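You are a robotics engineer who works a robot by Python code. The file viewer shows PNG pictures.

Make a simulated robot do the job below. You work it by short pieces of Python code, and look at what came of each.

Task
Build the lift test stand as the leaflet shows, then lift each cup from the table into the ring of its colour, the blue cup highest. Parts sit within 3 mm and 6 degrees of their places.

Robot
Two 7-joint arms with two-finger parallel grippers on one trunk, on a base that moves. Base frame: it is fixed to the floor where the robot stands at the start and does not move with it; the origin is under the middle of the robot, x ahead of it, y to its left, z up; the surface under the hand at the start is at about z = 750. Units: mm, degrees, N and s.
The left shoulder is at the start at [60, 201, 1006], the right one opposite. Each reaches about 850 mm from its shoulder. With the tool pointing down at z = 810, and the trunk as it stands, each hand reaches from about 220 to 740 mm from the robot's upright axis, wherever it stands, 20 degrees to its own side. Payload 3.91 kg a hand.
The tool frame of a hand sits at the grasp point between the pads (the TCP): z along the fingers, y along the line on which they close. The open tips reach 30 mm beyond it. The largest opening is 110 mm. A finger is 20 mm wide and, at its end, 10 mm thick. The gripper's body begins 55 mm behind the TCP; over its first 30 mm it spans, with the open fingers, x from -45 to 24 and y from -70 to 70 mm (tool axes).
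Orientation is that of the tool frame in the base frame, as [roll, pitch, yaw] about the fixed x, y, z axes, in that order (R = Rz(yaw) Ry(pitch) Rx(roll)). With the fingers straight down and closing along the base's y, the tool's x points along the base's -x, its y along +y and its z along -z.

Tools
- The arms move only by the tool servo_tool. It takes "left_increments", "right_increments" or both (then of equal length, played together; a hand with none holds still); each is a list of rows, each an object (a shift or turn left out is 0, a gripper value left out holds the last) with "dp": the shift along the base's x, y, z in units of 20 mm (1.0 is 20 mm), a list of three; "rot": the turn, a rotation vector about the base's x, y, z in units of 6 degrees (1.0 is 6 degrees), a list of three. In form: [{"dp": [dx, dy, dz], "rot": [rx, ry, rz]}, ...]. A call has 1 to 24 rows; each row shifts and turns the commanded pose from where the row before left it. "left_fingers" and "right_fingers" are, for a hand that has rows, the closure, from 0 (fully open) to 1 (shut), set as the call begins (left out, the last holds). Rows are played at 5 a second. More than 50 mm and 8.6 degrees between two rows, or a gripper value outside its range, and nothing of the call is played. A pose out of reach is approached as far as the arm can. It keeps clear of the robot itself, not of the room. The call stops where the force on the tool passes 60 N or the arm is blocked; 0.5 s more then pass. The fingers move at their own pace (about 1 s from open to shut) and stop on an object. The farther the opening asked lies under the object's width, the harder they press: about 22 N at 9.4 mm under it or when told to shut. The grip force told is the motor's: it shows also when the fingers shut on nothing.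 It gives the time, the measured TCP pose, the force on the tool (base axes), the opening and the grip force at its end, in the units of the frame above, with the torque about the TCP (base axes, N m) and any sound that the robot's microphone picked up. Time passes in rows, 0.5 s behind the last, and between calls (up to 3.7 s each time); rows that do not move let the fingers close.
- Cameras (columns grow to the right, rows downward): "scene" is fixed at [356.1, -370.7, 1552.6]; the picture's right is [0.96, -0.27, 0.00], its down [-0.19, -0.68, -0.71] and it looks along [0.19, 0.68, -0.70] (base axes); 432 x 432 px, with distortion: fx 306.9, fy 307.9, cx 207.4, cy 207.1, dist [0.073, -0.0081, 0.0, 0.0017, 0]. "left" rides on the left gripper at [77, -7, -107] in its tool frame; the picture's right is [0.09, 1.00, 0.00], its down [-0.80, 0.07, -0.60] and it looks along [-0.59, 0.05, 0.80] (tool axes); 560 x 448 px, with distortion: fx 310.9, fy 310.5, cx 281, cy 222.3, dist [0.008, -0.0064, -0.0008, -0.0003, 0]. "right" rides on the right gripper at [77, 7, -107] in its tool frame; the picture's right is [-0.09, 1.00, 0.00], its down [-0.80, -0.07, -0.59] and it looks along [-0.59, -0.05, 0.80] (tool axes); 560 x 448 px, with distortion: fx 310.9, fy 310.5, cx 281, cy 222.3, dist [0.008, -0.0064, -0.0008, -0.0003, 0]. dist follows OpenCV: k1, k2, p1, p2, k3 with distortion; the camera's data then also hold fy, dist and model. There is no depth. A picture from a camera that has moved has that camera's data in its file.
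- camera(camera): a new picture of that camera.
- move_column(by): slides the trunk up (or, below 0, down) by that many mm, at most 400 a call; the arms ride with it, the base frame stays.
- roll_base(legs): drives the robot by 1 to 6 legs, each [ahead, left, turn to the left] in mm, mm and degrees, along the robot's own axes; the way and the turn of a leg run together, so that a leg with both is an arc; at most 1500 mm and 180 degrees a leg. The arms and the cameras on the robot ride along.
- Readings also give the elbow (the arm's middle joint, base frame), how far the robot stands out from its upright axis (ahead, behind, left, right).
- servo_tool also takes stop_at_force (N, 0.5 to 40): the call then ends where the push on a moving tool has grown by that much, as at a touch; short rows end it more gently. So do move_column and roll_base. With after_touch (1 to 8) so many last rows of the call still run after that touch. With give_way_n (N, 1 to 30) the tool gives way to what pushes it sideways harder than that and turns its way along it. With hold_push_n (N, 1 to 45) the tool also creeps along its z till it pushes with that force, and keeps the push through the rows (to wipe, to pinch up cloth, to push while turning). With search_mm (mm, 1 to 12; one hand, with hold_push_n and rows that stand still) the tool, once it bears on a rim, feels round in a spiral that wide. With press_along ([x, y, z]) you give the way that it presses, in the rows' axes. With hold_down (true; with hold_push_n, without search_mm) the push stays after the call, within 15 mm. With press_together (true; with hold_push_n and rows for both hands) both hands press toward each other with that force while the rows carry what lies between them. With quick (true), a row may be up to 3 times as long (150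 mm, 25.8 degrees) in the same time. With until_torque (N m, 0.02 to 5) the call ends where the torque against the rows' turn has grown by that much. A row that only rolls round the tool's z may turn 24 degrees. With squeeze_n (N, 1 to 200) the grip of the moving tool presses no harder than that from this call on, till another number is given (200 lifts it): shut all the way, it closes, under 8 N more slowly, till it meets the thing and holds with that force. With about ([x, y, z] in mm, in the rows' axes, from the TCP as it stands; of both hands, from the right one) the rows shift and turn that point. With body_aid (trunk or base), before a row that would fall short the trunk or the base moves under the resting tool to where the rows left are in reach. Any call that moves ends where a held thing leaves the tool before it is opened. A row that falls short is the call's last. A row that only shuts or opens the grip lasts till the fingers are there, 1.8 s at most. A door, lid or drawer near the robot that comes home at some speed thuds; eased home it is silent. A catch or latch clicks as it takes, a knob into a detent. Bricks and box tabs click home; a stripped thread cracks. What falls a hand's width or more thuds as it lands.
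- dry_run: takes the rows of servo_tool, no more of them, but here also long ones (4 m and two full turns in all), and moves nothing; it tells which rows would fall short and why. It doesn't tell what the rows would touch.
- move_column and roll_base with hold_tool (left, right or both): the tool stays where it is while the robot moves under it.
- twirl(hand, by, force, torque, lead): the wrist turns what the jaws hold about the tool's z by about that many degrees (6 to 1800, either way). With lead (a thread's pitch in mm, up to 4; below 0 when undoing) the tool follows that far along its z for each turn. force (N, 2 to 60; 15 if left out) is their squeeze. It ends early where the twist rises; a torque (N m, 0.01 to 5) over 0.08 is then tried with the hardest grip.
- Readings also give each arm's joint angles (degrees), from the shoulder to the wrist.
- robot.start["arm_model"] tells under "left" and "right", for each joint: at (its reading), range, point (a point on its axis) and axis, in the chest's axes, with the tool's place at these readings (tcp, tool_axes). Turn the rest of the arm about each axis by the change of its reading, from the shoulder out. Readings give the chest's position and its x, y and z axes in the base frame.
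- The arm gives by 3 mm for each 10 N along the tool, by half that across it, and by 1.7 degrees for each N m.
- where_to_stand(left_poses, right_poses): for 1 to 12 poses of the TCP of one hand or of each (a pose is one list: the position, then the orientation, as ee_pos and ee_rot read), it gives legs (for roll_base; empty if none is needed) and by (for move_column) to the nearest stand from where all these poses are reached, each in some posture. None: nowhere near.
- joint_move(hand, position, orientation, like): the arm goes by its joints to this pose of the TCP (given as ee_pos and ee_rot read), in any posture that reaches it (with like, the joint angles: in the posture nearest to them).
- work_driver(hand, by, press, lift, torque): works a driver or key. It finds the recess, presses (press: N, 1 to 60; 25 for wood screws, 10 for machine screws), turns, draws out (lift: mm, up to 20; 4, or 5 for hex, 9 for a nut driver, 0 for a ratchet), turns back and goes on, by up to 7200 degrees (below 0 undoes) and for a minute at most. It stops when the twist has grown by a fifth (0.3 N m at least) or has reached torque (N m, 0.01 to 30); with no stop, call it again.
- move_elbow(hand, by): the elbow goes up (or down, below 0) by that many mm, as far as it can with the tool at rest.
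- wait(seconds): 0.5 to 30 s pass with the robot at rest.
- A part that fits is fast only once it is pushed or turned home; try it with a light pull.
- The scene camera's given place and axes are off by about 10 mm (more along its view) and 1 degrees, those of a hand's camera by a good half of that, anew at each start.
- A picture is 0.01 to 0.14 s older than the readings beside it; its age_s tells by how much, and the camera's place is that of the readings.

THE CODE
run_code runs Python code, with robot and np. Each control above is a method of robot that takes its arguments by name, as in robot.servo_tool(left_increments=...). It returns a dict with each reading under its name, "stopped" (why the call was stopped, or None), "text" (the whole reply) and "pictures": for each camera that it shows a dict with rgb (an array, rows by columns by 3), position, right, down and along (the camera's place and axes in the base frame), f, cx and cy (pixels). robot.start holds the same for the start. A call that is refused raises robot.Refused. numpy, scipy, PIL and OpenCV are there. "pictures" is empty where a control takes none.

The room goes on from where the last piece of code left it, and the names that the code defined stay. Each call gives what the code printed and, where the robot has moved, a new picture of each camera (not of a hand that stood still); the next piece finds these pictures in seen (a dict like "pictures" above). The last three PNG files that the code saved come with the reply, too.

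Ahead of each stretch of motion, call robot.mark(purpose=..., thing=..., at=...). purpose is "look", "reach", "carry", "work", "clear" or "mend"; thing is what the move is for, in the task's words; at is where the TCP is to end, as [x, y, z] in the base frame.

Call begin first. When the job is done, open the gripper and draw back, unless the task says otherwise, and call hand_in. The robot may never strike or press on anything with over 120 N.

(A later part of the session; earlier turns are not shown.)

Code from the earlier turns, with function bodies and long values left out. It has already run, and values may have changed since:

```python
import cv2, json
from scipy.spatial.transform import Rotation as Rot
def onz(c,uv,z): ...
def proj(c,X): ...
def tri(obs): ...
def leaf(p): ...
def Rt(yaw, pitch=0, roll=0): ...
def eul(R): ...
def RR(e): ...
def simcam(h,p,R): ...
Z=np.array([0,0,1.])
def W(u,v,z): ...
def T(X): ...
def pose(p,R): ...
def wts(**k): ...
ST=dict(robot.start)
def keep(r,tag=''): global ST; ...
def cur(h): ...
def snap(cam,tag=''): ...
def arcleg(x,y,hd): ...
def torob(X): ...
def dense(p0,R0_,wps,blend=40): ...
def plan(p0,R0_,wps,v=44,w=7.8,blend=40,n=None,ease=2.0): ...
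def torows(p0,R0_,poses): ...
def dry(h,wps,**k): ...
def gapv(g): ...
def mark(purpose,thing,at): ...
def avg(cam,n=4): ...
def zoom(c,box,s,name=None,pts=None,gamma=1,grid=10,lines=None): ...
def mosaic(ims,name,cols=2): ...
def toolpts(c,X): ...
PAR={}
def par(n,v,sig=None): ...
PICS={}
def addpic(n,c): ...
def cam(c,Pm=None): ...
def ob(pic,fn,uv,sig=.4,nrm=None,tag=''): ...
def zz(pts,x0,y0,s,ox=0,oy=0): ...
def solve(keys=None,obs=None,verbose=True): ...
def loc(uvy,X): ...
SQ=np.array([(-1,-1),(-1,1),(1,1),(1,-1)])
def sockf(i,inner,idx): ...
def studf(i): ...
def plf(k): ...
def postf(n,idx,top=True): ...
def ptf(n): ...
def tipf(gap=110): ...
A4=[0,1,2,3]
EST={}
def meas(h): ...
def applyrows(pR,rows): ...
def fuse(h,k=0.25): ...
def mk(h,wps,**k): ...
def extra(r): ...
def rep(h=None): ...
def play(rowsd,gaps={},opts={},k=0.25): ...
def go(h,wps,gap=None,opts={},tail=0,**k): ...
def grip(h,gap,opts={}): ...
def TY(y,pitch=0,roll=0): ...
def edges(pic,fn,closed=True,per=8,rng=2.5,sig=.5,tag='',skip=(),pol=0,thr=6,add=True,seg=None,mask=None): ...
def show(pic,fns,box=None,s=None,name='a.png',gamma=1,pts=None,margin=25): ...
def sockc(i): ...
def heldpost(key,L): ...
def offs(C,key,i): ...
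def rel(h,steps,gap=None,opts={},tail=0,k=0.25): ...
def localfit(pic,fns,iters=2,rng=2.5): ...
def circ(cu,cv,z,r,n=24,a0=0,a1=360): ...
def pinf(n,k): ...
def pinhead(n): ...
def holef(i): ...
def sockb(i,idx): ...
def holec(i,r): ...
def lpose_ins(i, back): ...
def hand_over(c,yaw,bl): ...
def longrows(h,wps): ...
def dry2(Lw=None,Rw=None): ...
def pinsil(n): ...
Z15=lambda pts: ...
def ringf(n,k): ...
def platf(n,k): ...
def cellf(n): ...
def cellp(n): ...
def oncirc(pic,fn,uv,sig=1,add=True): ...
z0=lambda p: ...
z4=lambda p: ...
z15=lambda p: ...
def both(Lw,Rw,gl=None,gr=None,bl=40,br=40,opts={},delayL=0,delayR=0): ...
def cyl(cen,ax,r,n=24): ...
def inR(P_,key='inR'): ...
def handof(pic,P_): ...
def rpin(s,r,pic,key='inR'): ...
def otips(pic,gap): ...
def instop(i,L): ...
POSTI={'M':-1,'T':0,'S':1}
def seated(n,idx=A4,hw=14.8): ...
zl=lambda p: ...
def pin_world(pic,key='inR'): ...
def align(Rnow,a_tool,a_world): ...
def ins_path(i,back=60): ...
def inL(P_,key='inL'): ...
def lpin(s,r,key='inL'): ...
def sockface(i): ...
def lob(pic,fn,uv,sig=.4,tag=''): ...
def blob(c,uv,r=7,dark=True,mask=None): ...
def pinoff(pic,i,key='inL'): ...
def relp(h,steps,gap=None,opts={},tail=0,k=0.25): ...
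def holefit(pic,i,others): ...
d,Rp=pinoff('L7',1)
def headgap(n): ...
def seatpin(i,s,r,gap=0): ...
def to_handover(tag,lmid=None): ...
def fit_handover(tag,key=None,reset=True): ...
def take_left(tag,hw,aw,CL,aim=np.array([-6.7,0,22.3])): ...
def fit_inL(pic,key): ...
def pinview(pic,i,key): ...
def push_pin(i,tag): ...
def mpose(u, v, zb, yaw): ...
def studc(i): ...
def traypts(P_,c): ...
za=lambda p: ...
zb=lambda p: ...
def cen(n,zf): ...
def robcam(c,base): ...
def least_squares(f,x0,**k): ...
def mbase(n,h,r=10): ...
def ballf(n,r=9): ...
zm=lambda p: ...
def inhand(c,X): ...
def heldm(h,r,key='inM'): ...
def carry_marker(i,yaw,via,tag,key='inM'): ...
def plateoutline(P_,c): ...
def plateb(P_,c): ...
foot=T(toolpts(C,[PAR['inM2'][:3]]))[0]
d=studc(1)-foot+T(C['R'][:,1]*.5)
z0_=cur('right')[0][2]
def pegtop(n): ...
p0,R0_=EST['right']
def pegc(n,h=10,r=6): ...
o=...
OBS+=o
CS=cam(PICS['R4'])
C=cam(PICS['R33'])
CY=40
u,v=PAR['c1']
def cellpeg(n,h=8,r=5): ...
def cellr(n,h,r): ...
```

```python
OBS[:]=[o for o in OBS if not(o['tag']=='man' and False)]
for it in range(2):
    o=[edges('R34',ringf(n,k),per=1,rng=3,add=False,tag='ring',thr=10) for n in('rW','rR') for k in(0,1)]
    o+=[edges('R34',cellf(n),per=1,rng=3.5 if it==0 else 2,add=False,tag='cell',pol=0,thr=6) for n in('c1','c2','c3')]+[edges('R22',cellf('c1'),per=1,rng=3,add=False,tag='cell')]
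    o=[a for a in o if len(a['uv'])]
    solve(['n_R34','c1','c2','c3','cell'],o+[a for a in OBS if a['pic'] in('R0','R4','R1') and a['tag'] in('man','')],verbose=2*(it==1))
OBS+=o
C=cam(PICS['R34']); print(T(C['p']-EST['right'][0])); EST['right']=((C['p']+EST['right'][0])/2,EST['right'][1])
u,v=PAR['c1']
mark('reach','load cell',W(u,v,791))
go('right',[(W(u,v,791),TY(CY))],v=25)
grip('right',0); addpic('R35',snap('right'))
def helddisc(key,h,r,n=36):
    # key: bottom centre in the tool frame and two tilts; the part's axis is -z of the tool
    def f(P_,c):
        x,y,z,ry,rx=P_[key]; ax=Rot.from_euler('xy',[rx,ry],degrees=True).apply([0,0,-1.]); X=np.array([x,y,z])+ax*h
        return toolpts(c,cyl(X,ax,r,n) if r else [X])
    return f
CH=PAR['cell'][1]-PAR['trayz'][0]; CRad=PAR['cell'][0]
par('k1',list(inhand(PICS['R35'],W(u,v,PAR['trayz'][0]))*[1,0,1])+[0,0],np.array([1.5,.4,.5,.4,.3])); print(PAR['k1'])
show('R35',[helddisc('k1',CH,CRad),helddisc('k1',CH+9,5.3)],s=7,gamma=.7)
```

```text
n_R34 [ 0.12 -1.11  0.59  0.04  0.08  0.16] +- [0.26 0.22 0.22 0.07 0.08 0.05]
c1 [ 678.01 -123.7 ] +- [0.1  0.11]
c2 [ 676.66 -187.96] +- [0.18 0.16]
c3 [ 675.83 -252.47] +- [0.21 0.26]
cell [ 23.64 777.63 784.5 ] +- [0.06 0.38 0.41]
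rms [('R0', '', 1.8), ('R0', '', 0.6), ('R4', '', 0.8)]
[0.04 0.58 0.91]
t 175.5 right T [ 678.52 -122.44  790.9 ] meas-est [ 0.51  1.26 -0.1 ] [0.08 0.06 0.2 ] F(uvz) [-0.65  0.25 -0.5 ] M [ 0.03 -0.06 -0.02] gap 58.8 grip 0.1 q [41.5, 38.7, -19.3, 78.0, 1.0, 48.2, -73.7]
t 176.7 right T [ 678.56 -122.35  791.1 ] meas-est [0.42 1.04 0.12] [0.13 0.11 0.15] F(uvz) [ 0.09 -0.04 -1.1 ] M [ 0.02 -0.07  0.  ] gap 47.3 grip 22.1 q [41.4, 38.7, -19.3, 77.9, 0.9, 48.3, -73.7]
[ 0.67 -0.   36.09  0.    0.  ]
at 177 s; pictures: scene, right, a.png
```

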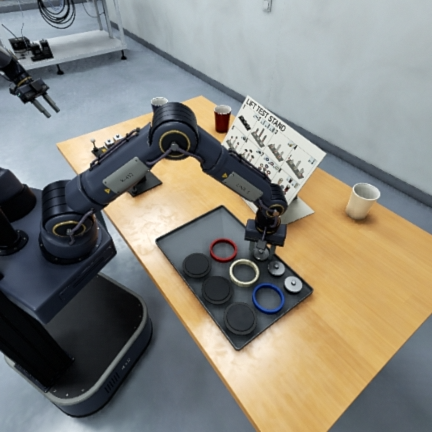

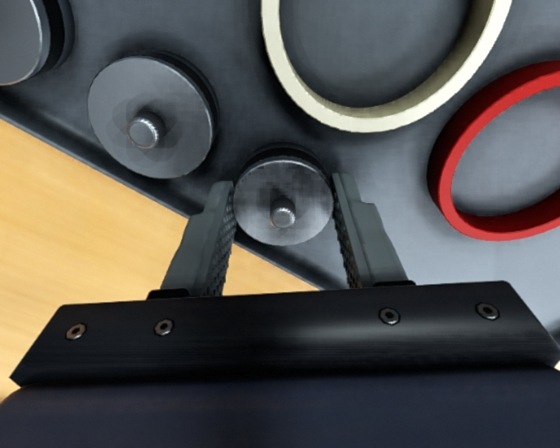

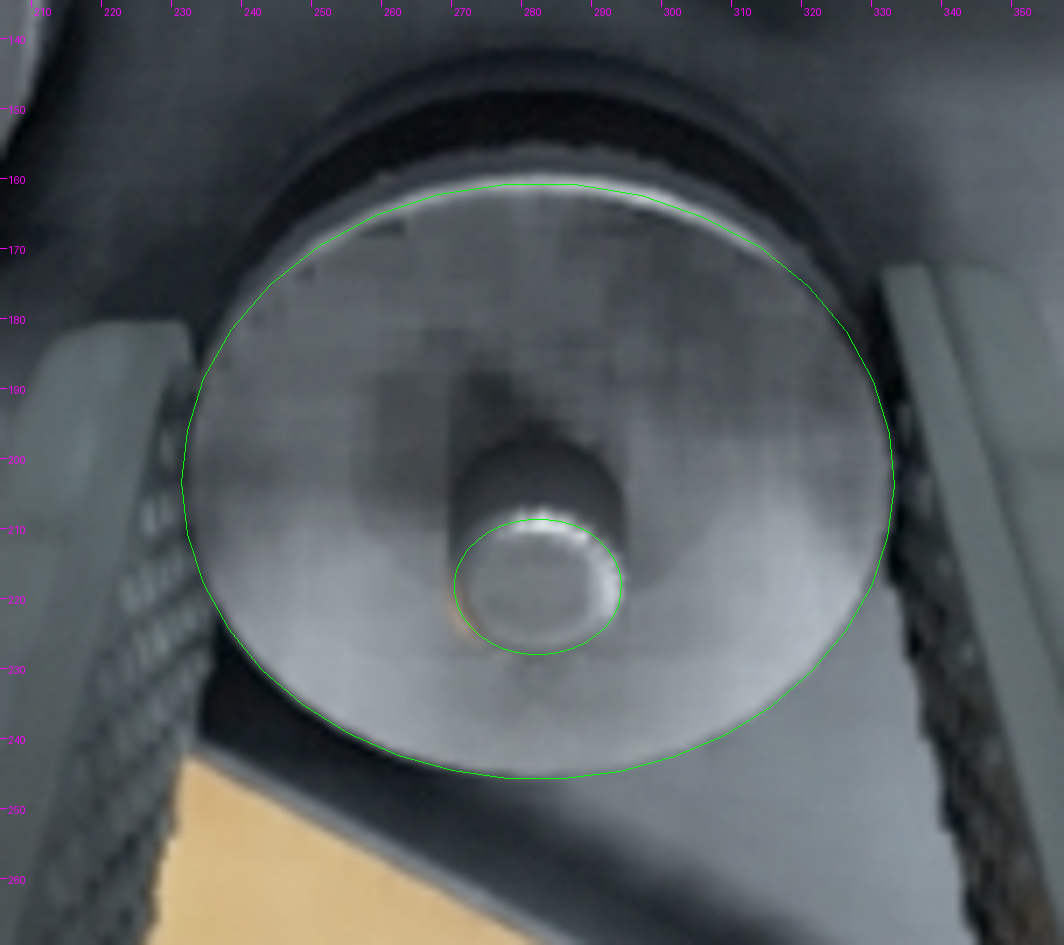

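```python
def axis_of(n): return T(seated(n)(PAR,None).mean(0))
def occl(pic,gap,rpart,zlo,zhi):
    """mask: True where the gripper and the held part leave the view free"""
    C=cam(PICS[pic]); m=np.zeros((448,560),np.uint8)
    cv2.fillPoly(m,[np.array([(0,310),(40,295),(520,270),(560,330),(560,448),(0,448)])],1)
    sets=[[(a*11,s*(gap/2+t),z) for a in(-1,1) for t,z in((0,29),(11,29),(0,-50),(24,-50),(19,8))] for s in(-1,1)]
    if rpart: sets.append(np.vstack([cyl(np.array([0,0,z]),Z,rpart) for z in(zlo,zhi)]))
    for X in sets: cv2.fillConvexPoly(m,cv2.convexHull(proj(C,toolpts(C,X)).round().astype(np.int32)),1)
    return m
STACK={'S':[],'M':[],'T':[]}
def solids():
    out=[]
    for n,i in POSTI.items():
        out.append((n+'post',np.vstack([seated(n)(PAR,None),loc(PAR['plate'],[(a*15,b*15+i*PAR['sock'][0],PAR['sock'][3]) for a,b in SQ])])))
        out.append((n+'sock',np.vstack([sockf(i,0,A4)(PAR,None),sockb(i,A4)(PAR,None)])))
        out.append((n+'pin',np.vstack([seatpin(i,0,10)(PAR,None),seatpin(i,16,10)(PAR,None)])))
        a=axis_of(n)
        for k,(z0,z1,r) in enumerate(STACK[n]): out.append((n+'stack%d'%k,np.vstack([circ(a[0],a[1],z0,r),circ(a[0],a[1],z1,r)])))
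    for i in(-1,1): s=studc(i); out.append(('mk',np.vstack([circ(s[0],s[1],761,10),circ(s[0],s[1],824,10)])))
    return out
def locate(pic,gap,rpart=0,zlo=0,zhi=0,add=True,extra_=()):
    base=occl(pic,gap,rpart,zlo,zhi); S=solids()
    for it in range(3):
        C=cam(PICS[pic]); o=[]
        def mk_(ex):
            m=base.copy()
            for nme,X in S:
                if not any(nme==e or (e.endswith('*') and nme.endswith(e[:-1])) for e in ex) and ((X-C['position'])@C['along']).min()>30 and np.abs(proj(C,X)).max()<3000:
                    cv2.fillConvexPoly(m,cv2.convexHull(proj(C,X).round().astype(np.int32)),1)
            m=cv2.dilate(m,np.ones((9,9),np.uint8)); return lambda q:m[int(q[1]),int(q[0])]==0
        def vis(fn): 
            X=np.array(fn(PAR,C)); return ((X-C['position'])@C['along']).min()>30 and np.abs(proj(C,X)).max()<1500
        rg=3.5 if it==0 else 2
        def plsil(P_,c):
            return plateoutline(P_,c)
        cp=(c_:=C['position']); lc=Rp.T@(cp-loc(PAR['plate'],[(0,0,0)])[0])
        hid=[k for k,ok in enumerate([lc[0]<-65,lc[1]>185,lc[0]>65,lc[1]<-185]) if ok]   # edges whose side face shows
        def plseg(k,low):
            def f(P_,c):
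                X=plateoutline(P_,c)-Z*(P_['plt'][0] if low else 0); a,b=X[k],X[(k+1)%4]; t=np.linspace(0,1,7)[:,None]; return a*(1-t)+b*t
            return f
        for k in A4:
            f=plseg(k,k in hid); X=f(PAR,C); good=((X-C['position'])@C['along']>40)&(np.abs(proj(C,X)).max(1)<1200)
            sg=[(j,j+1) for j in range(6) if good[j] and good[j+1]]
            if sg and k not in hid: o.append(edges(pic,f,seg=sg,per=5,rng=rg,add=False,mask=mk_([]),thr=12,tag='plate%d'%k))
        for n,i in POSTI.items():
            if vis(sockf(i,0,A4)): o.append(edges(pic,sockf(i,0,A4),rng=rg,add=False,mask=mk_([n+'sock',n+'pin']),thr=12,tag='sock'+n,sig=.7))
            if not STACK[n] and vis(seated(n)): o.append(edges(pic,seated(n),rng=rg,add=False,mask=mk_([n+'post','sock*','pin*']),thr=12,tag='top'+n))
        for f,ex in extra_:
            if vis(f): o.append(edges(pic,f,per=1,rng=rg,add=False,mask=mk_(ex),thr=8,tag='x'))
        o=[a for a in o if len(a['uv'])]
        solve(['n_'+pic],o,verbose=2*(it==2))
    print([(a['tag'],len(a['uv'])) for a in o])
    if add: OBS.extend(o)
    return o
par('plt',[10],.01)
def carry_to(n,key,ztop,clear,yaw,via,thing,tag,lift=70,blend=None):
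    a=axis_of(n); R=TY(yaw); foot=PAR[key][:3]; p0,R0_=EST['right']
    mark('carry',thing,W(a[0],a[1],ztop)-R@foot)
    go('right',[(p0+Z*lift,R0_)]+via+[(W(a[0],a[1],ztop+clear+30)-R@foot,R),(W(a[0],a[1],ztop+clear)-R@foot,R)],blend=blend or [35]+[50]*len(via)+[15])
    addpic(tag,snap('right'))
def fit_held(pic,key,h,r,rng=2,mask=None,pol=0):
    for it in range(2):
        o=[edges(pic,helddisc(key,h,r),per=1,rng=rng,add=False,thr=5,mask=mask or (lambda q:True),pol=pol)]; solve([key],o,verbose=(it==1))
def offset(pic,key,n,ztop):
    C=cam(PICS[pic]); foot=T(toolpts(C,[PAR[key][:3]]))[0]; a=axis_of(n); d=np.array([a[0],a[1],ztop])-foot
    print('to go',d,'hand true-est',T(C['p']-EST['right'][0])); return d
def overlay(pic,fns,o,name='a.png',box=(0,0,560,300),s=2.8,gamma=.7): show(pic,fns,box=box,s=s,gamma=gamma,name=name,pts=np.vstack([a['uv'] for a in o]))
zS=axis_of('S')[2]
carry_to('S','k1',zS,15,CY,[(W(630,585,905),TY(CY))],'load cell','R36')
o=locate('R36',47.3,25,12,37); fit_held('R36','k1',CH,CRad,mask=lambda q:abs(q[0]-282)<42); d=offset('R36','k1','S',zS)
overlay('R36',[helddisc('k1',CH,CRad),helddisc('k1',CH+9,5.3),plateoutline,sockf(1,0,A4),seated('S'),seated('T')],o)
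```

```text
t 182.3 right T [544.88 656.91 867.8 ] meas-est [-0.83 -0.27  0.92] [0.09 0.21 0.2 ] F(uvz) [-0.33 -1.16 -2.7 ] M [-0.01 -0.02  0.  ] gap 47.3 grip 22.0 q [-43.1, 71.7, -12.3, 51.1, -4.2, 70.1, 21.7]
n_R36 [-0.24  0.27  0.12  0.04  0.01 -0.02] +- [0.28 0.28 0.27 0.07 0.08 0.07]
rms []
[('plate1', 5), ('sockT', 5), ('sockS', 13)]
k1 [ 0.93 -0.19 36.39  0.14 -0.09] +- [0.33 0.17 0.38 0.33 0.28]
rms []
to go [  1.23   0.78 -15.4 ] hand true-est [-0.83 -0.39  0.48]
at 182 s; pictures: scene, right, a.png
```

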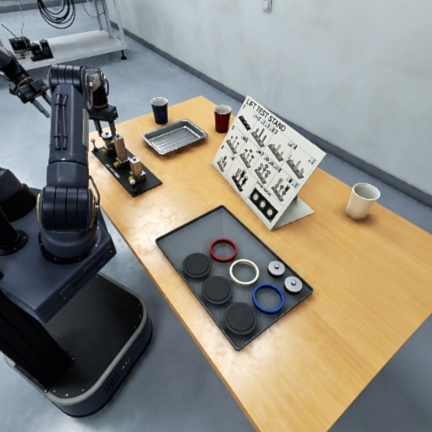

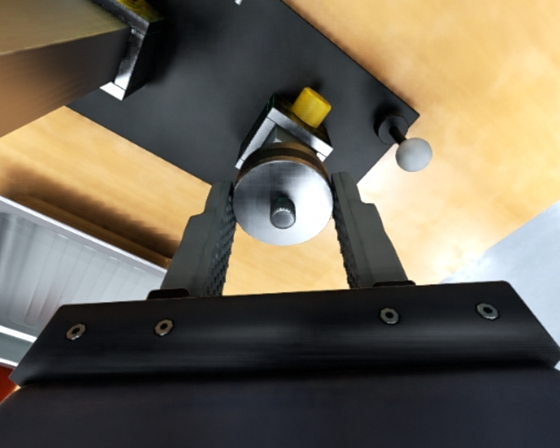

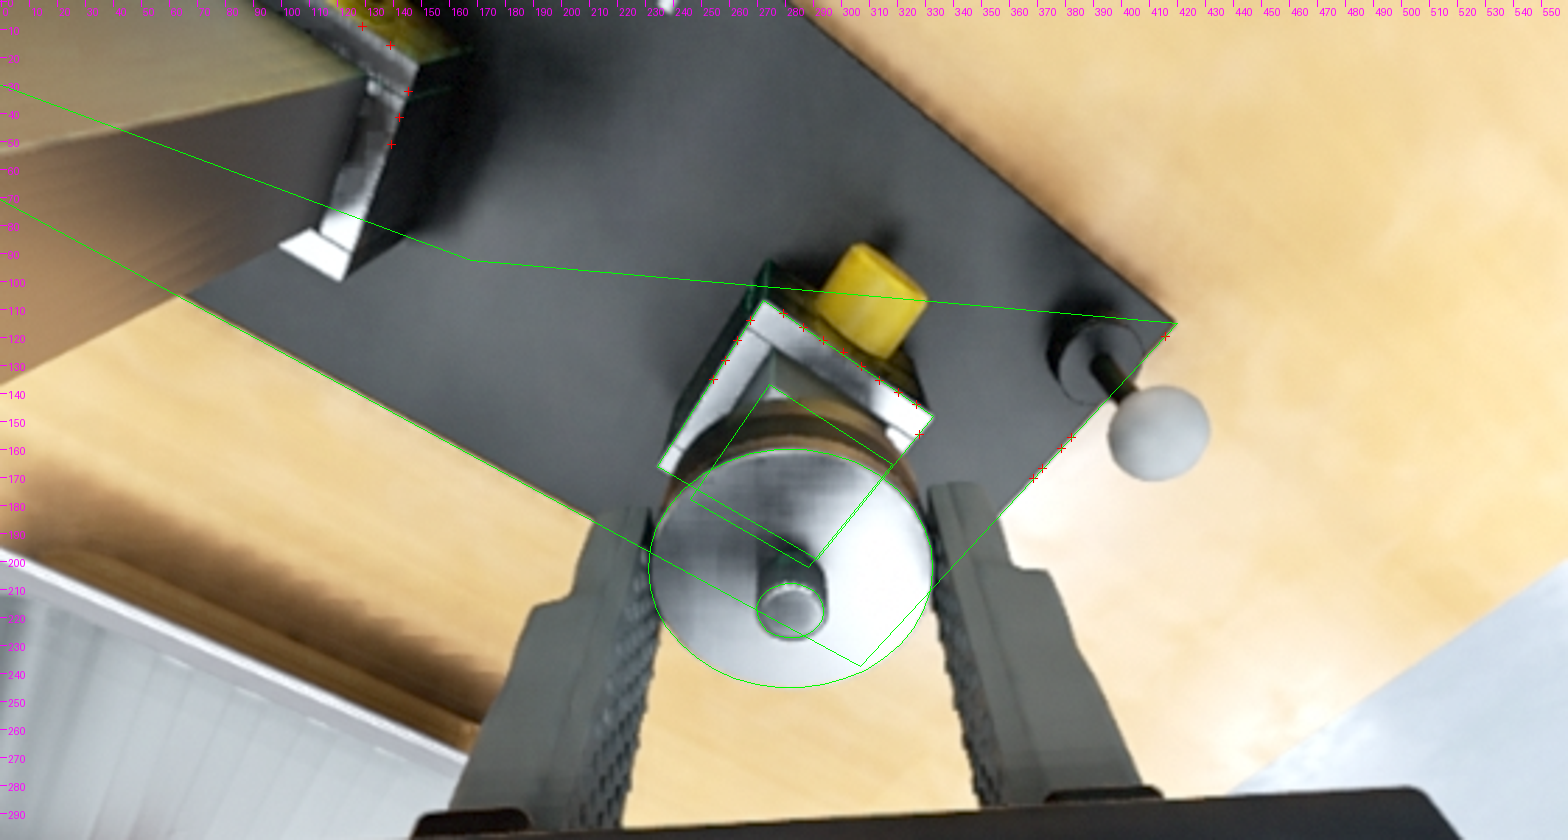

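```python
def lower(d,corr,force=4,over=2.5):
    h=-d[2]; steps=[(corr[0],corr[1],-min(2.5,h))]; rest=h-2.5
    while rest>4: s=min(3,rest-2.5); steps.append((0,0,-s)); rest-=s
    n=int(np.ceil((rest+over)/1.3)); steps+=[(0,0,-(rest+over)/n)]*n
    z0_=cur('right')[0][2]; r=rel('right',steps,opts={'stop_at_force':force})
    print('went down %.1f of %.1f'%(z0_-cur('right')[0][2],h)); return h-(z0_-cur('right')[0][2])
mark('carry','load cell',EST['right'][0]+W(*d))
left_=lower(d,(0.9,0.6))
addpic('R37',snap('right'));addpic('L24',snap('left'))
zoom(PICS['L24'],(225,130,335,270),6,'a.png',gamma=.7)
```

```text
["stopped in row 4 (right hand): the force on the tool changed by as much as was asked; the commanded pose now lies on the row's line, as far along as the tool got"]
STOP stopped in row 4 (right hand): the force on the tool changed by as much as was asked; the commanded pose now lies on the row's line, as far along as the tool got
t 183.7 right T [545.79 658.49 862.8 ] meas-est [-0.6   0.78 13.59] [-0.07  0.17  0.25] F(uvz) [-1.38  1.16 -2.4 ] M [0.03 0.01 0.05] gap 47.3 grip 22.0 q [-42.8, 72.3, -12.2, 50.9, -4.2, 69.7, 21.6]
went down 5.0 of 15.4
at 184 s; pictures: scene, right, a.png
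```

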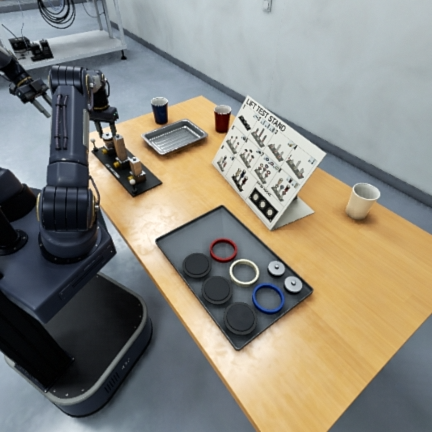

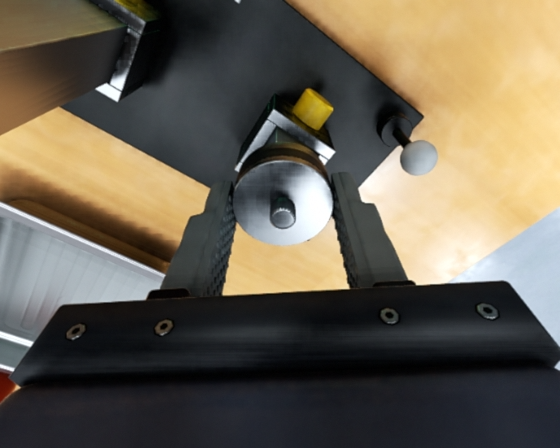

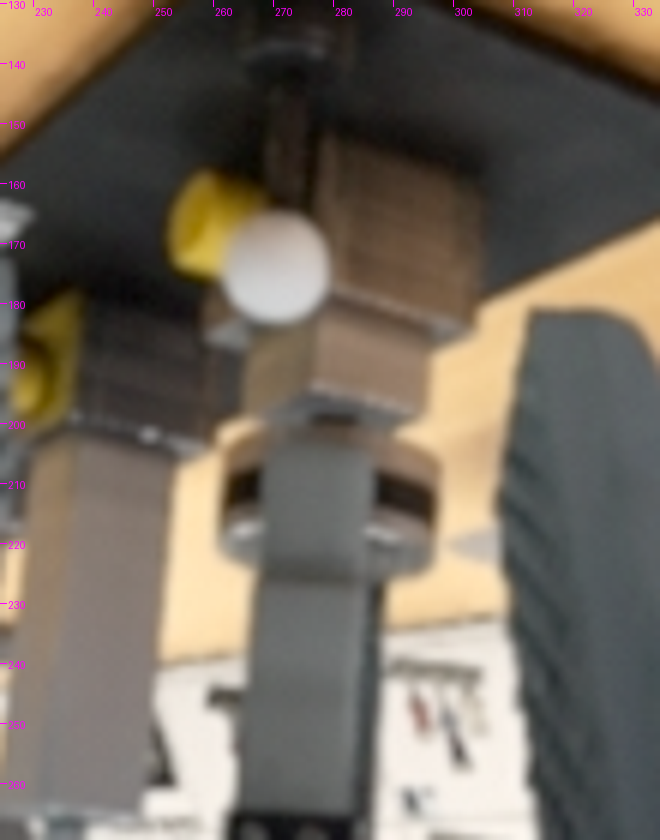

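```python
o=locate('R37',47.3,25,12,37); fit_held('R37','k1',CH,CRad,mask=lambda q:abs(q[0]-282)<42); d=offset('R37','k1','S',zS)
par('n_PL',[0]*6,np.array([1.5,1.5,1,.2,.2,.2]))
def asleft(pic):
    c=PICS[pic]; c['pos0']=PICS['L22']['pos0']; c['R0']=PICS['L22']['R0']; c['name']='PL'; PAR.pop('n_'+pic,None)
for n in('L22','L23','L24'): asleft(n)
def postsil(n):
    def f(P_,c): t=seated(n)(P_,c); b=loc(P_['plate'],[(a*14.8,b*14.8+POSTI[n]*P_['sock'][0],P_['sock'][3]) for a,b in SQ]); return np.array([t[0],b[0],b[2],t[2]])
    return f
ob('L22',studf(1),zz([(414,228)],215,105,7),.3);ob('L22',pegtop('S'),zz([(456,710)],215,105,7),.3)
edges('L22',postsil('S'),seg=[(2,3)],tag='sil');edges('L22',postsil('T'),seg=[(2,3)],tag='sil',mask=lambda q:q[1]<240);edges('L22',plateoutline,seg=[(2,3)],tag='pl',mask=lambda q:q[0]>306)
solve(['n_PL'],[a for a in OBS if a['pic']=='L22'],verbose=2)
def inother(pic,fn): return lambda P_,c:fn(P_,cam(PICS[pic],P_))
show('L24',[inother('R37',helddisc('k1',CH,24)),inother('R37',helddisc('k1',0,24)),seated('S'),pegc('S')],box=(250,180,310,235),s=14,gamma=.7)
```

```text
n_R37 [-0.37 -0.97 -0.54 -0.03  0.02 -0.04] +- [0.28 0.3  0.31 0.08 0.08 0.07]
rms []
[('plate1', 4), ('sockT', 4), ('sockS', 11)]
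k1 [ 0.97 -0.21 36.43  0.18 -0.08] +- [0.34 0.17 0.39 0.34 0.27]
rms []
to go [  0.48   0.68 -10.  ] hand true-est [-0.33 -1.55 -0.58]
n_PL [-0.07 -0.38 -0.37  0.03 -0.02  0.08] +- [1.05 0.97 0.85 0.16 0.13 0.11]
rms [('L22', 'sil', 1.0)]
at 184 s; pictures: a.png
```

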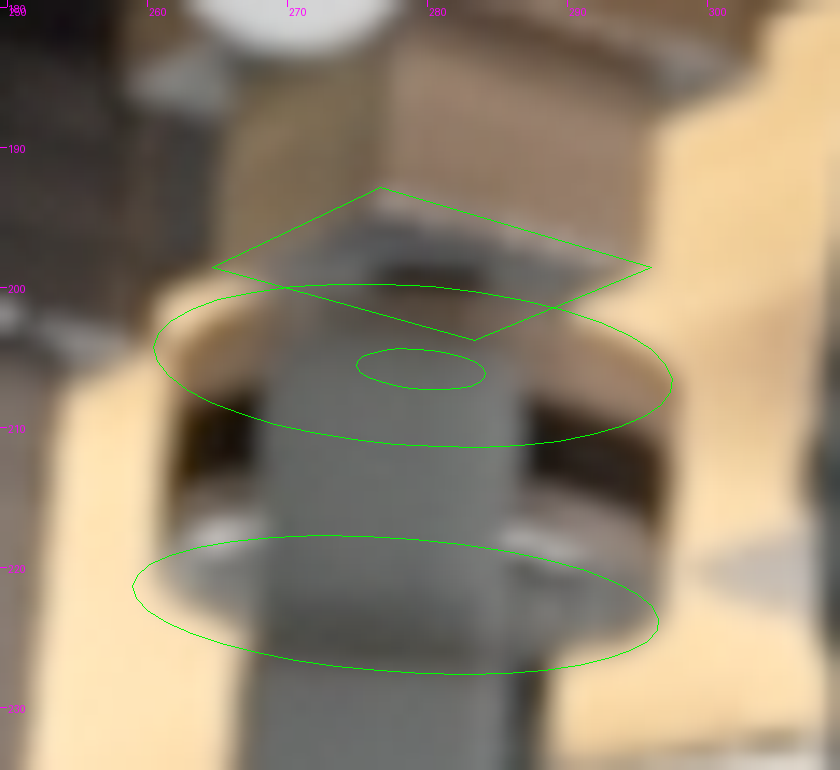

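```python
def feel(thing,mm=2,force=6):
    z0_=cur('right')[0]; mark('work',thing,z0_-Z*10)
    rel('right',[(0,0,0)]*2,opts={'hold_push_n':force,'search_mm':mm})
    print('moved',T(cur('right')[0]-z0_))
feel('load cell')
addpic('R38',snap('right'));addpic('L25',snap('left'));asleft('L25')
o=locate('R38',47.3,25,12,37); fit_held('R38','k1',CH,CRad,mask=lambda q:abs(q[0]-282)<42); d=offset('R38','k1','S',zS)
show('L25',[inother('R38',helddisc('k1',CH,24)),inother('R38',helddisc('k1',0,24)),seated('S')],box=(250,170,310,225),s=14,gamma=.7)
```

```text
['the right tool went since the first touch: [-0.6, 0.1, 0.0]']
t 201.3 right T [545.91 659.08 852.7 ] meas-est [  0.12   0.6  -10.1 ] [ 0.06 -0.08 -0.4 ] F(uvz) [-1.26  0.9   2.2 ] M [-0.02  0.09 -0.01] gap 47.3 grip 22.0 q [-42.6, 73.0, -11.8, 51.2, -4.6, 68.7, 22.3]
moved [  0.12   0.6  -10.1 ]
n_R38 [-0.66 -1.59  0.14 -0.02 -0.04  0.03] +- [0.28 0.27 0.22 0.07 0.07 0.07]
rms []
[('plate1', 4), ('plate2', 7), ('sockT', 10), ('sockS', 9)]
k1 [ 1.05 -0.1  36.15  0.01 -0.12] +- [0.32 0.17 0.37 0.33 0.28]
rms []
to go [ 1.24  0.18 -1.04] hand true-est [-1.16 -1.68  0.28]
at 201 s; pictures: scene, right, a.png
```

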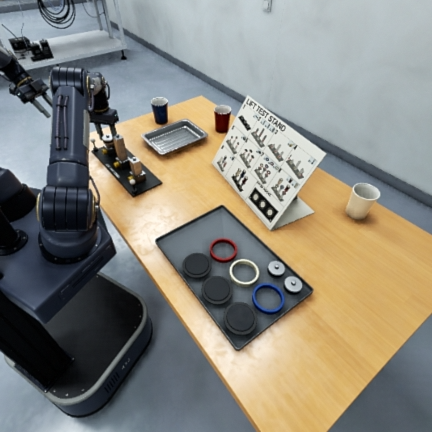

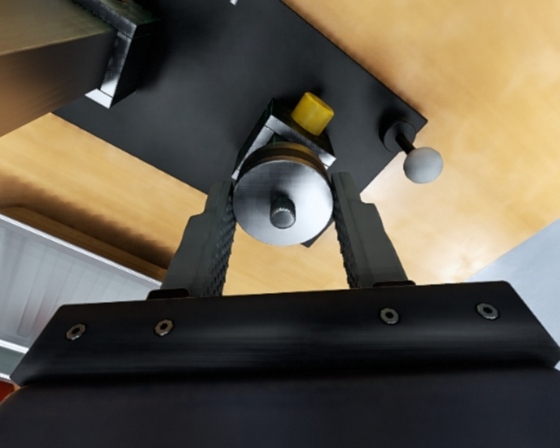

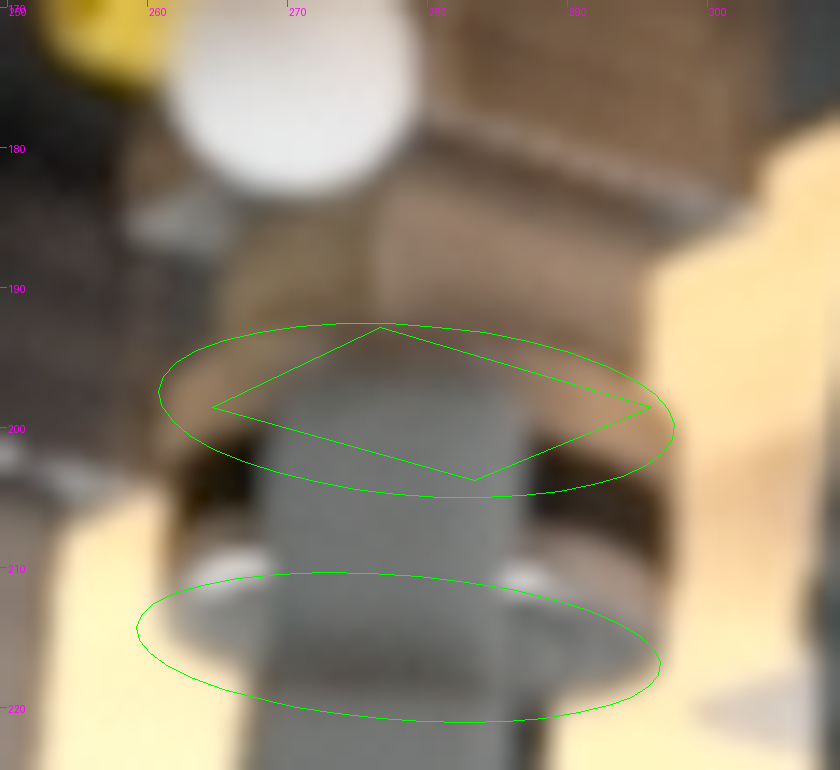

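```python
def release(thing,gap,up):
    mark('clear',thing,cur('right')[0]+Z*up); grip('right',gap); p,R=cur('right'); EST['right']=(p,EST['right'][1]); fuse('right',.5)
def goto_pick(thing,uv,zg,yaw,via,tag,up,above=50,gap=None):
    p0,R0_=EST['right']; mark('reach',thing,W(uv[0],uv[1],zg))
    go('right',[(p0+Z*up,R0_)]+via+[(W(uv[0]-5,uv[1]+50,zg+above+45),TY(yaw)),(W(uv[0],uv[1],zg+above),TY(yaw))],blend=[25]+[50]*len(via)+[40],gap=gap)
    addpic(tag,snap('right'))
def locate_tray(tag,fns,keys=(),rng=3.5,thr=6):
    C=cam(PICS[tag]); m=cv2.dilate(occl(tag,ST['right_finger_gap'],0,0,0),np.ones((7,7),np.uint8))
    for it in range(3):
        o=[edges(tag,f,per=1,rng=rng if it==0 else 2,add=False,thr=thr,mask=lambda q:m[int(q[1]),int(q[0])]==0) for f in fns]; o=[a for a in o if len(a['uv'])]
        solve(['n_'+tag]+list(keys),o,verbose=2*(it==2))
    C=cam(PICS[tag]); print('true-est',T(C['p']-EST['right'][0])); EST['right']=((C['p']+EST['right'][0])/2,EST['right'][1]); return o
release('load cell',59,55); STACK['S'].append((zS,zS+32,24))
goto_pick('load cell',PAR['c2'],791,CY,[(W(630,585,915),TY(CY))],'R39',62)
o=locate_tray('R39',[cellf('c2'),cellf('c3'),ringf('rW',0),ringf('rW',1),ringf('rB',0),ringf('rB',1)])
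overlay('R39',[cellf('c2'),cellf('c3'),ringf('rW',0),ringf('rB',0)],o)
```

```text
t 202.9 right T [545.71 659.69 853.  ] meas-est [-0.2   0.61  0.3 ] [-0.23 -0.19  0.  ] F(uvz) [ 0.29  0.21 -0.3 ] M [ 0.   -0.02  0.  ] gap 59.3 grip 0.0 q [-42.7, 73.1, -11.9, 51.0, -4.7, 68.9, 22.5]
t 208.7 right T [ 675.74 -189.49  840.2 ] meas-est [-0.91 -1.53 -0.8 ] [ 0.08  0.06 -0.1 ] F(uvz) [-0.21  0.29 -0.1 ] M [ 0.01 -0.03  0.02] gap 59.3 grip 0.0 q [46.4, 38.1, -21.9, 66.3, 4.6, 59.8, -81.3]
n_R39 [ 0.3   0.14 -0.52 -0.01 -0.09  0.31] +- [0.26 0.22 0.15 0.07 0.08 0.05]
rms [('R39', '', 1.0)]
true-est [ 0.04 -1.41 -1.13]
at 209 s; pictures: scene, right, a.png
```

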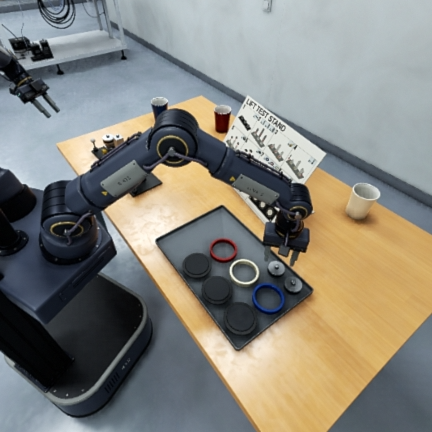

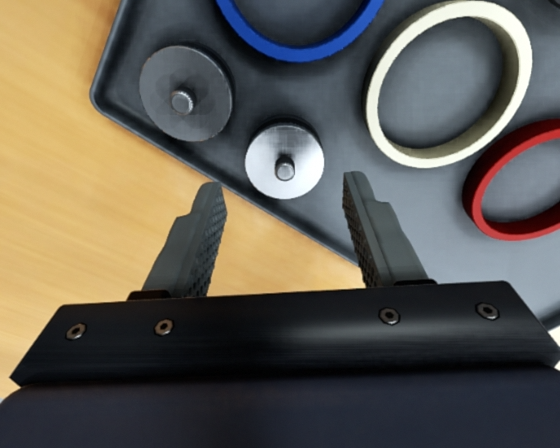

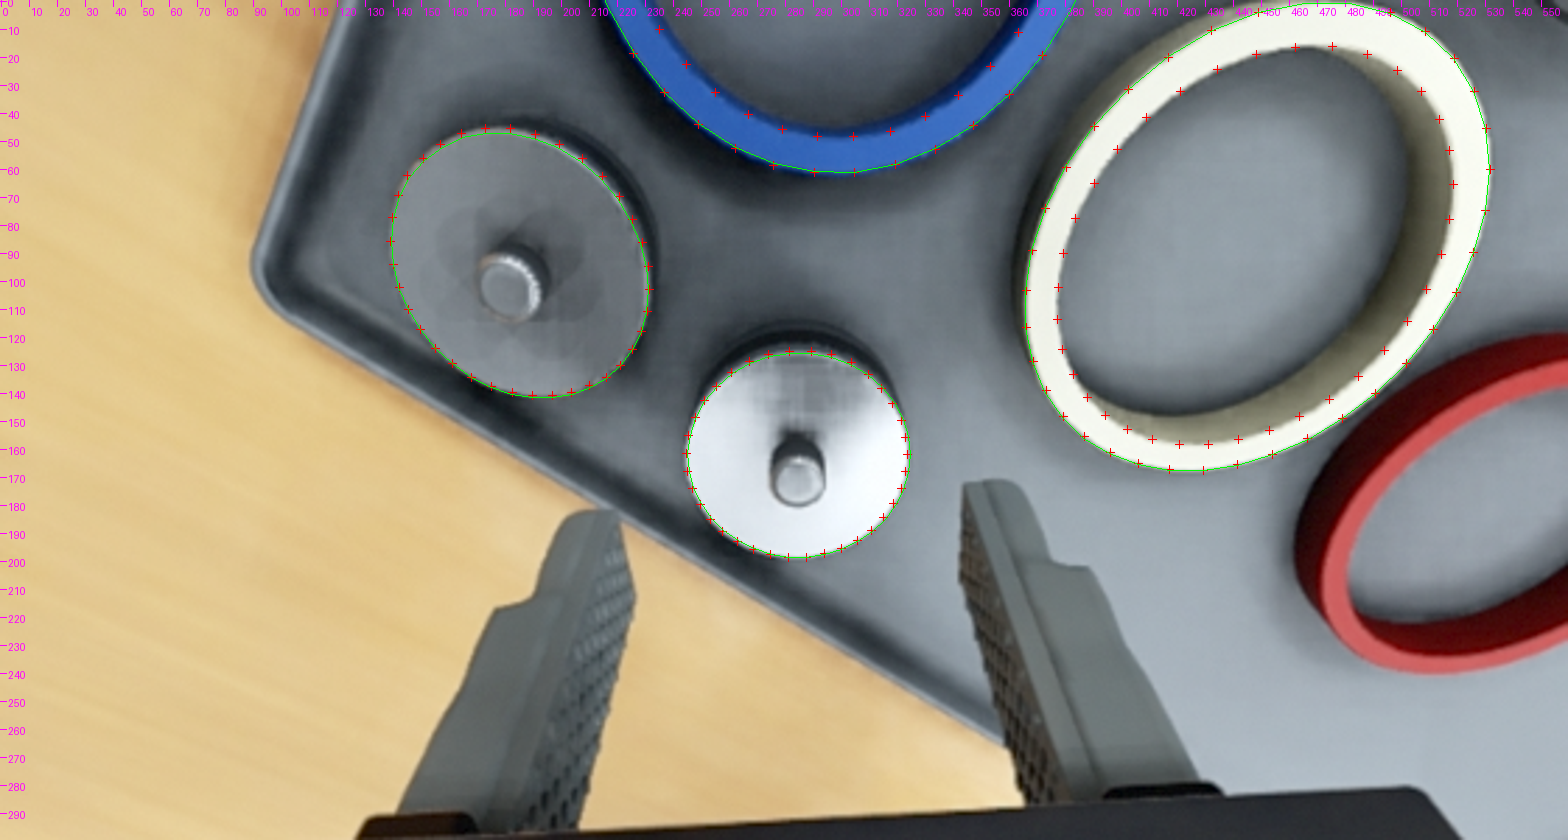

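```python
C=cam(PICS['R39']); print('rim outer',T(onz(C,[(119,0),(91,90),(100,111),(210,174.5),(340,254)],768.5)).round(1).tolist())
def pick_cell(n,key,tag,yaw=CY):
    u,v=PAR[n]; mark('reach','load cell',W(u,v,791))
    go('right',[(W(u,v,791),TY(yaw))],v=25); grip('right',0); addpic(tag,snap('right'))
    par(key,list(inhand(PICS[tag],W(u,v,PAR['trayz'][0]))*[1,0,1])+[0,0],np.array([1.5,.3,.5,.4,.3]))
    fit_held(tag,key,CH,CRad,rng=3.5,mask=lambda q:abs(q[0]-282)<42)
    return 46<ST['right_finger_gap']<49
zM=axis_of('M')[2]
if pick_cell('c2','k2','R40'):
    carry_to('M','k2',zM,14,CY,[],'load cell','R41',lift=110)
    o=locate('R41',47.3,25,12,37); fit_held('R41','k2',CH,CRad,mask=lambda q:abs(q[0]-282)<42); d=offset('R41','k2','M',zM)
    overlay('R41',[helddisc('k2',CH,CRad),helddisc('k2',CH+9,5.3),sockf(-1,0,A4),seated('M'),seated('T')],o)
```

```text
rim outer [[656.8, -297.9, 768.5], [705.3, -297.4, 768.5], [713.9, -290.1, 768.5], [713.6, -220.6, 768.5], [716.6, -106.9, 768.5]]
t 210.0 right T [ 676.74 -189.12  790.3 ] meas-est [ 0.08 -1.16 -0.7 ] [ 0.09  0.2  -0.3 ] F(uvz) [-0.09  0.04  0.1 ] M [-0.01  0.    0.01] gap 59.3 grip 0.1 q [48.2, 42.9, -20.7, 66.9, 5.6, 54.3, -81.8]
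t 211.1 right T [ 676.21 -187.96  790.3 ] meas-est [-0.46  0.29 -0.53] [ 0.14  0.22 -0.03] F(uvz) [ 0.37 -0.14 -0.4 ] M [-0.01 -0.07 -0.01] gap 47.5 grip 21.9 q [48.2, 42.9, -20.7, 66.9, 5.5, 54.4, -81.9]
k2 [ 0.78 -0.1  35.22 -0.2   0.01] +- [0.34 0.16 0.39 0.34 0.27]
rms []
t 216.1 right T [550.63 427.14 902.6 ] meas-est [-0.13 -0.15 -1.95] [0.  0.  0.3] F(uvz) [ 0.13  0.91 -2.  ] M [0.   0.03 0.01] gap 47.5 grip 22.3 q [-30.0, 36.1, -7.8, 100.3, -17.2, 53.0, 16.6]
n_R41 [-0.12 -1.06 -0.08  0.06  0.05  0.  ] +- [0.34 0.28 0.27 0.06 0.07 0.05]
rms []
[('plate1', 2), ('plate2', 5), ('plate3', 22), ('sockM', 17), ('sockT', 10), ('sockS', 11)]
k2 [ 0.02 -0.09 36.01  0.24  0.03] +- [0.37 0.16 0.42 0.35 0.28]
rms []
to go [  0.16   0.83 -12.26] hand true-est [-0.71 -1.34 -0.47]
at 216 s; pictures: scene, right, a.png
```

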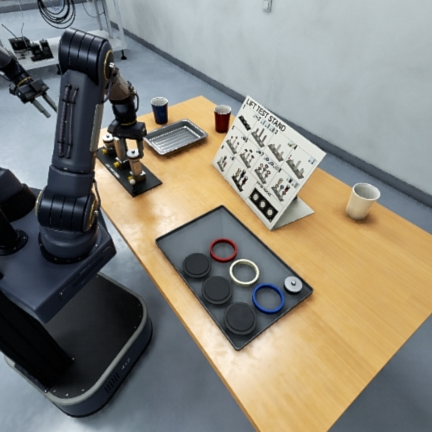

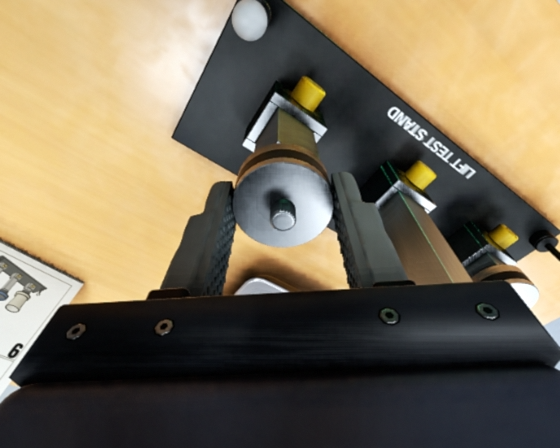

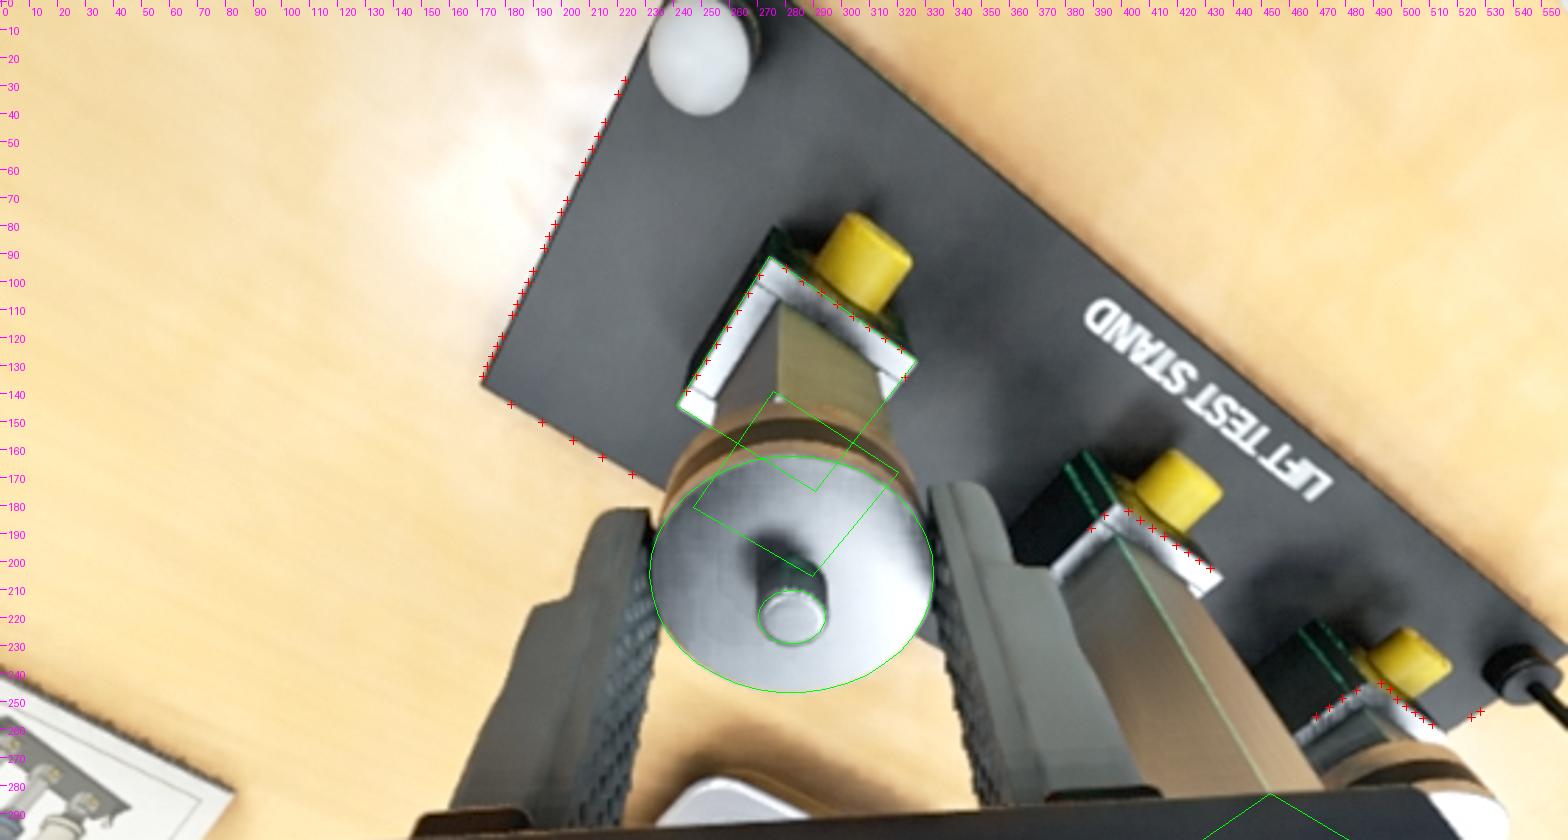

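```python
mark('carry','load cell',EST['right'][0]+W(*d))
left_=lower(d,(-0.1,0.7),force=9,over=1.2)
addpic('R42',snap('right'))
o=locate('R42',47.3,25,12,37); d2=offset('R42','k2','M',zM)
```

```text
t 217.8 right T [551.12 426.74 891.4 ] meas-est [ 0.5  -1.21  0.79] [0.01 0.14 0.22] F(uvz) [-1.44  0.44  4.2 ] M [-0.03  0.13 -0.03] gap 47.5 grip 22.2 q [-29.5, 37.4, -7.9, 100.8, -17.3, 51.3, 16.6]
went down 11.2 of 12.3
n_R42 [-0.45 -0.77 -0.27  0.08  0.06  0.01] +- [0.34 0.28 0.28 0.06 0.07 0.05]
rms []
[('plate1', 2), ('plate2', 4), ('plate3', 22), ('sockM', 17), ('sockT', 9), ('sockS', 10)]
to go [ 0.26  0.32 -0.87] hand true-est [-0.68 -1.21  1.4 ]
at 218 s; pictures: scene, right
```

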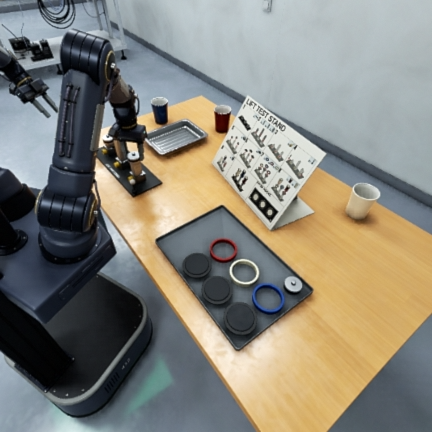

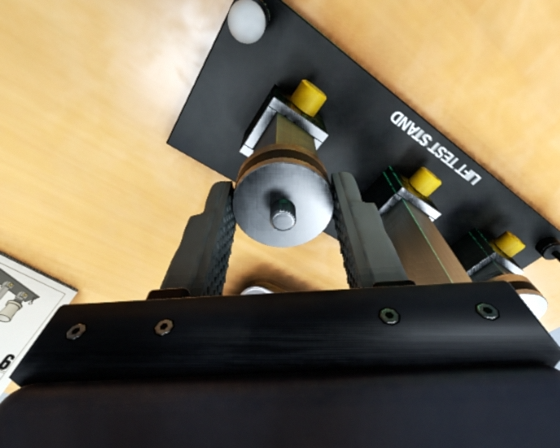

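```python
release('load cell',55,55); STACK['M'].append((zM,zM+32,24))
goto_pick('load cell',PAR['c3'],791,35,[],'R43',65)
o=locate_tray('R43',[cellf('c3'),ringf('rW',0),ringf('rW',1),ringf('rB',0),ringf('rB',1)],keys=['c3'])
overlay('R43',[cellf('c3'),ringf('rW',0),ringf('rB',0)]+[[W(*PAR['c3'],768)+TY(35)@np.array([a,s*b,0]) for a,b in((10,27.5),(10,37.5),(-10,37.5),(-10,27.5))] for s in(-1,1)],o)
```

```text
t 219.1 right T [551.54 427.01 891.4 ] meas-est [ 0.79 -0.64  0.59] [-0.07  0.04  0.17] F(uvz) [ 0.6  -0.12  0.5 ] M [-0.   -0.01  0.03] gap 55.6 grip 0.1 q [-29.6, 37.5, -8.0, 100.6, -17.4, 51.4, 16.7]
t 224.1 right T [ 673.95 -252.52  840.  ] meas-est [-1.89 -0.06 -1.  ] [-0.16 -0.11  0.  ] F(uvz) [-0.39 -1.03 -0.2 ] M [-0.02 -0.02 -0.01] gap 55.6 grip 0.0 q [54.6, 43.9, -20.5, 52.6, 7.1, 66.4, -82.0]
n_R43 [ 0.1   0.75 -0.03  0.02  0.   -0.02] +- [0.25 0.23 0.23 0.06 0.07 0.05]
c3 [ 675.37 -253.89] +- [0.17 0.18]
rms []
true-est [-0.95 -0.17 -1.08]
at 224 s; pictures: scene, right, a.png
```

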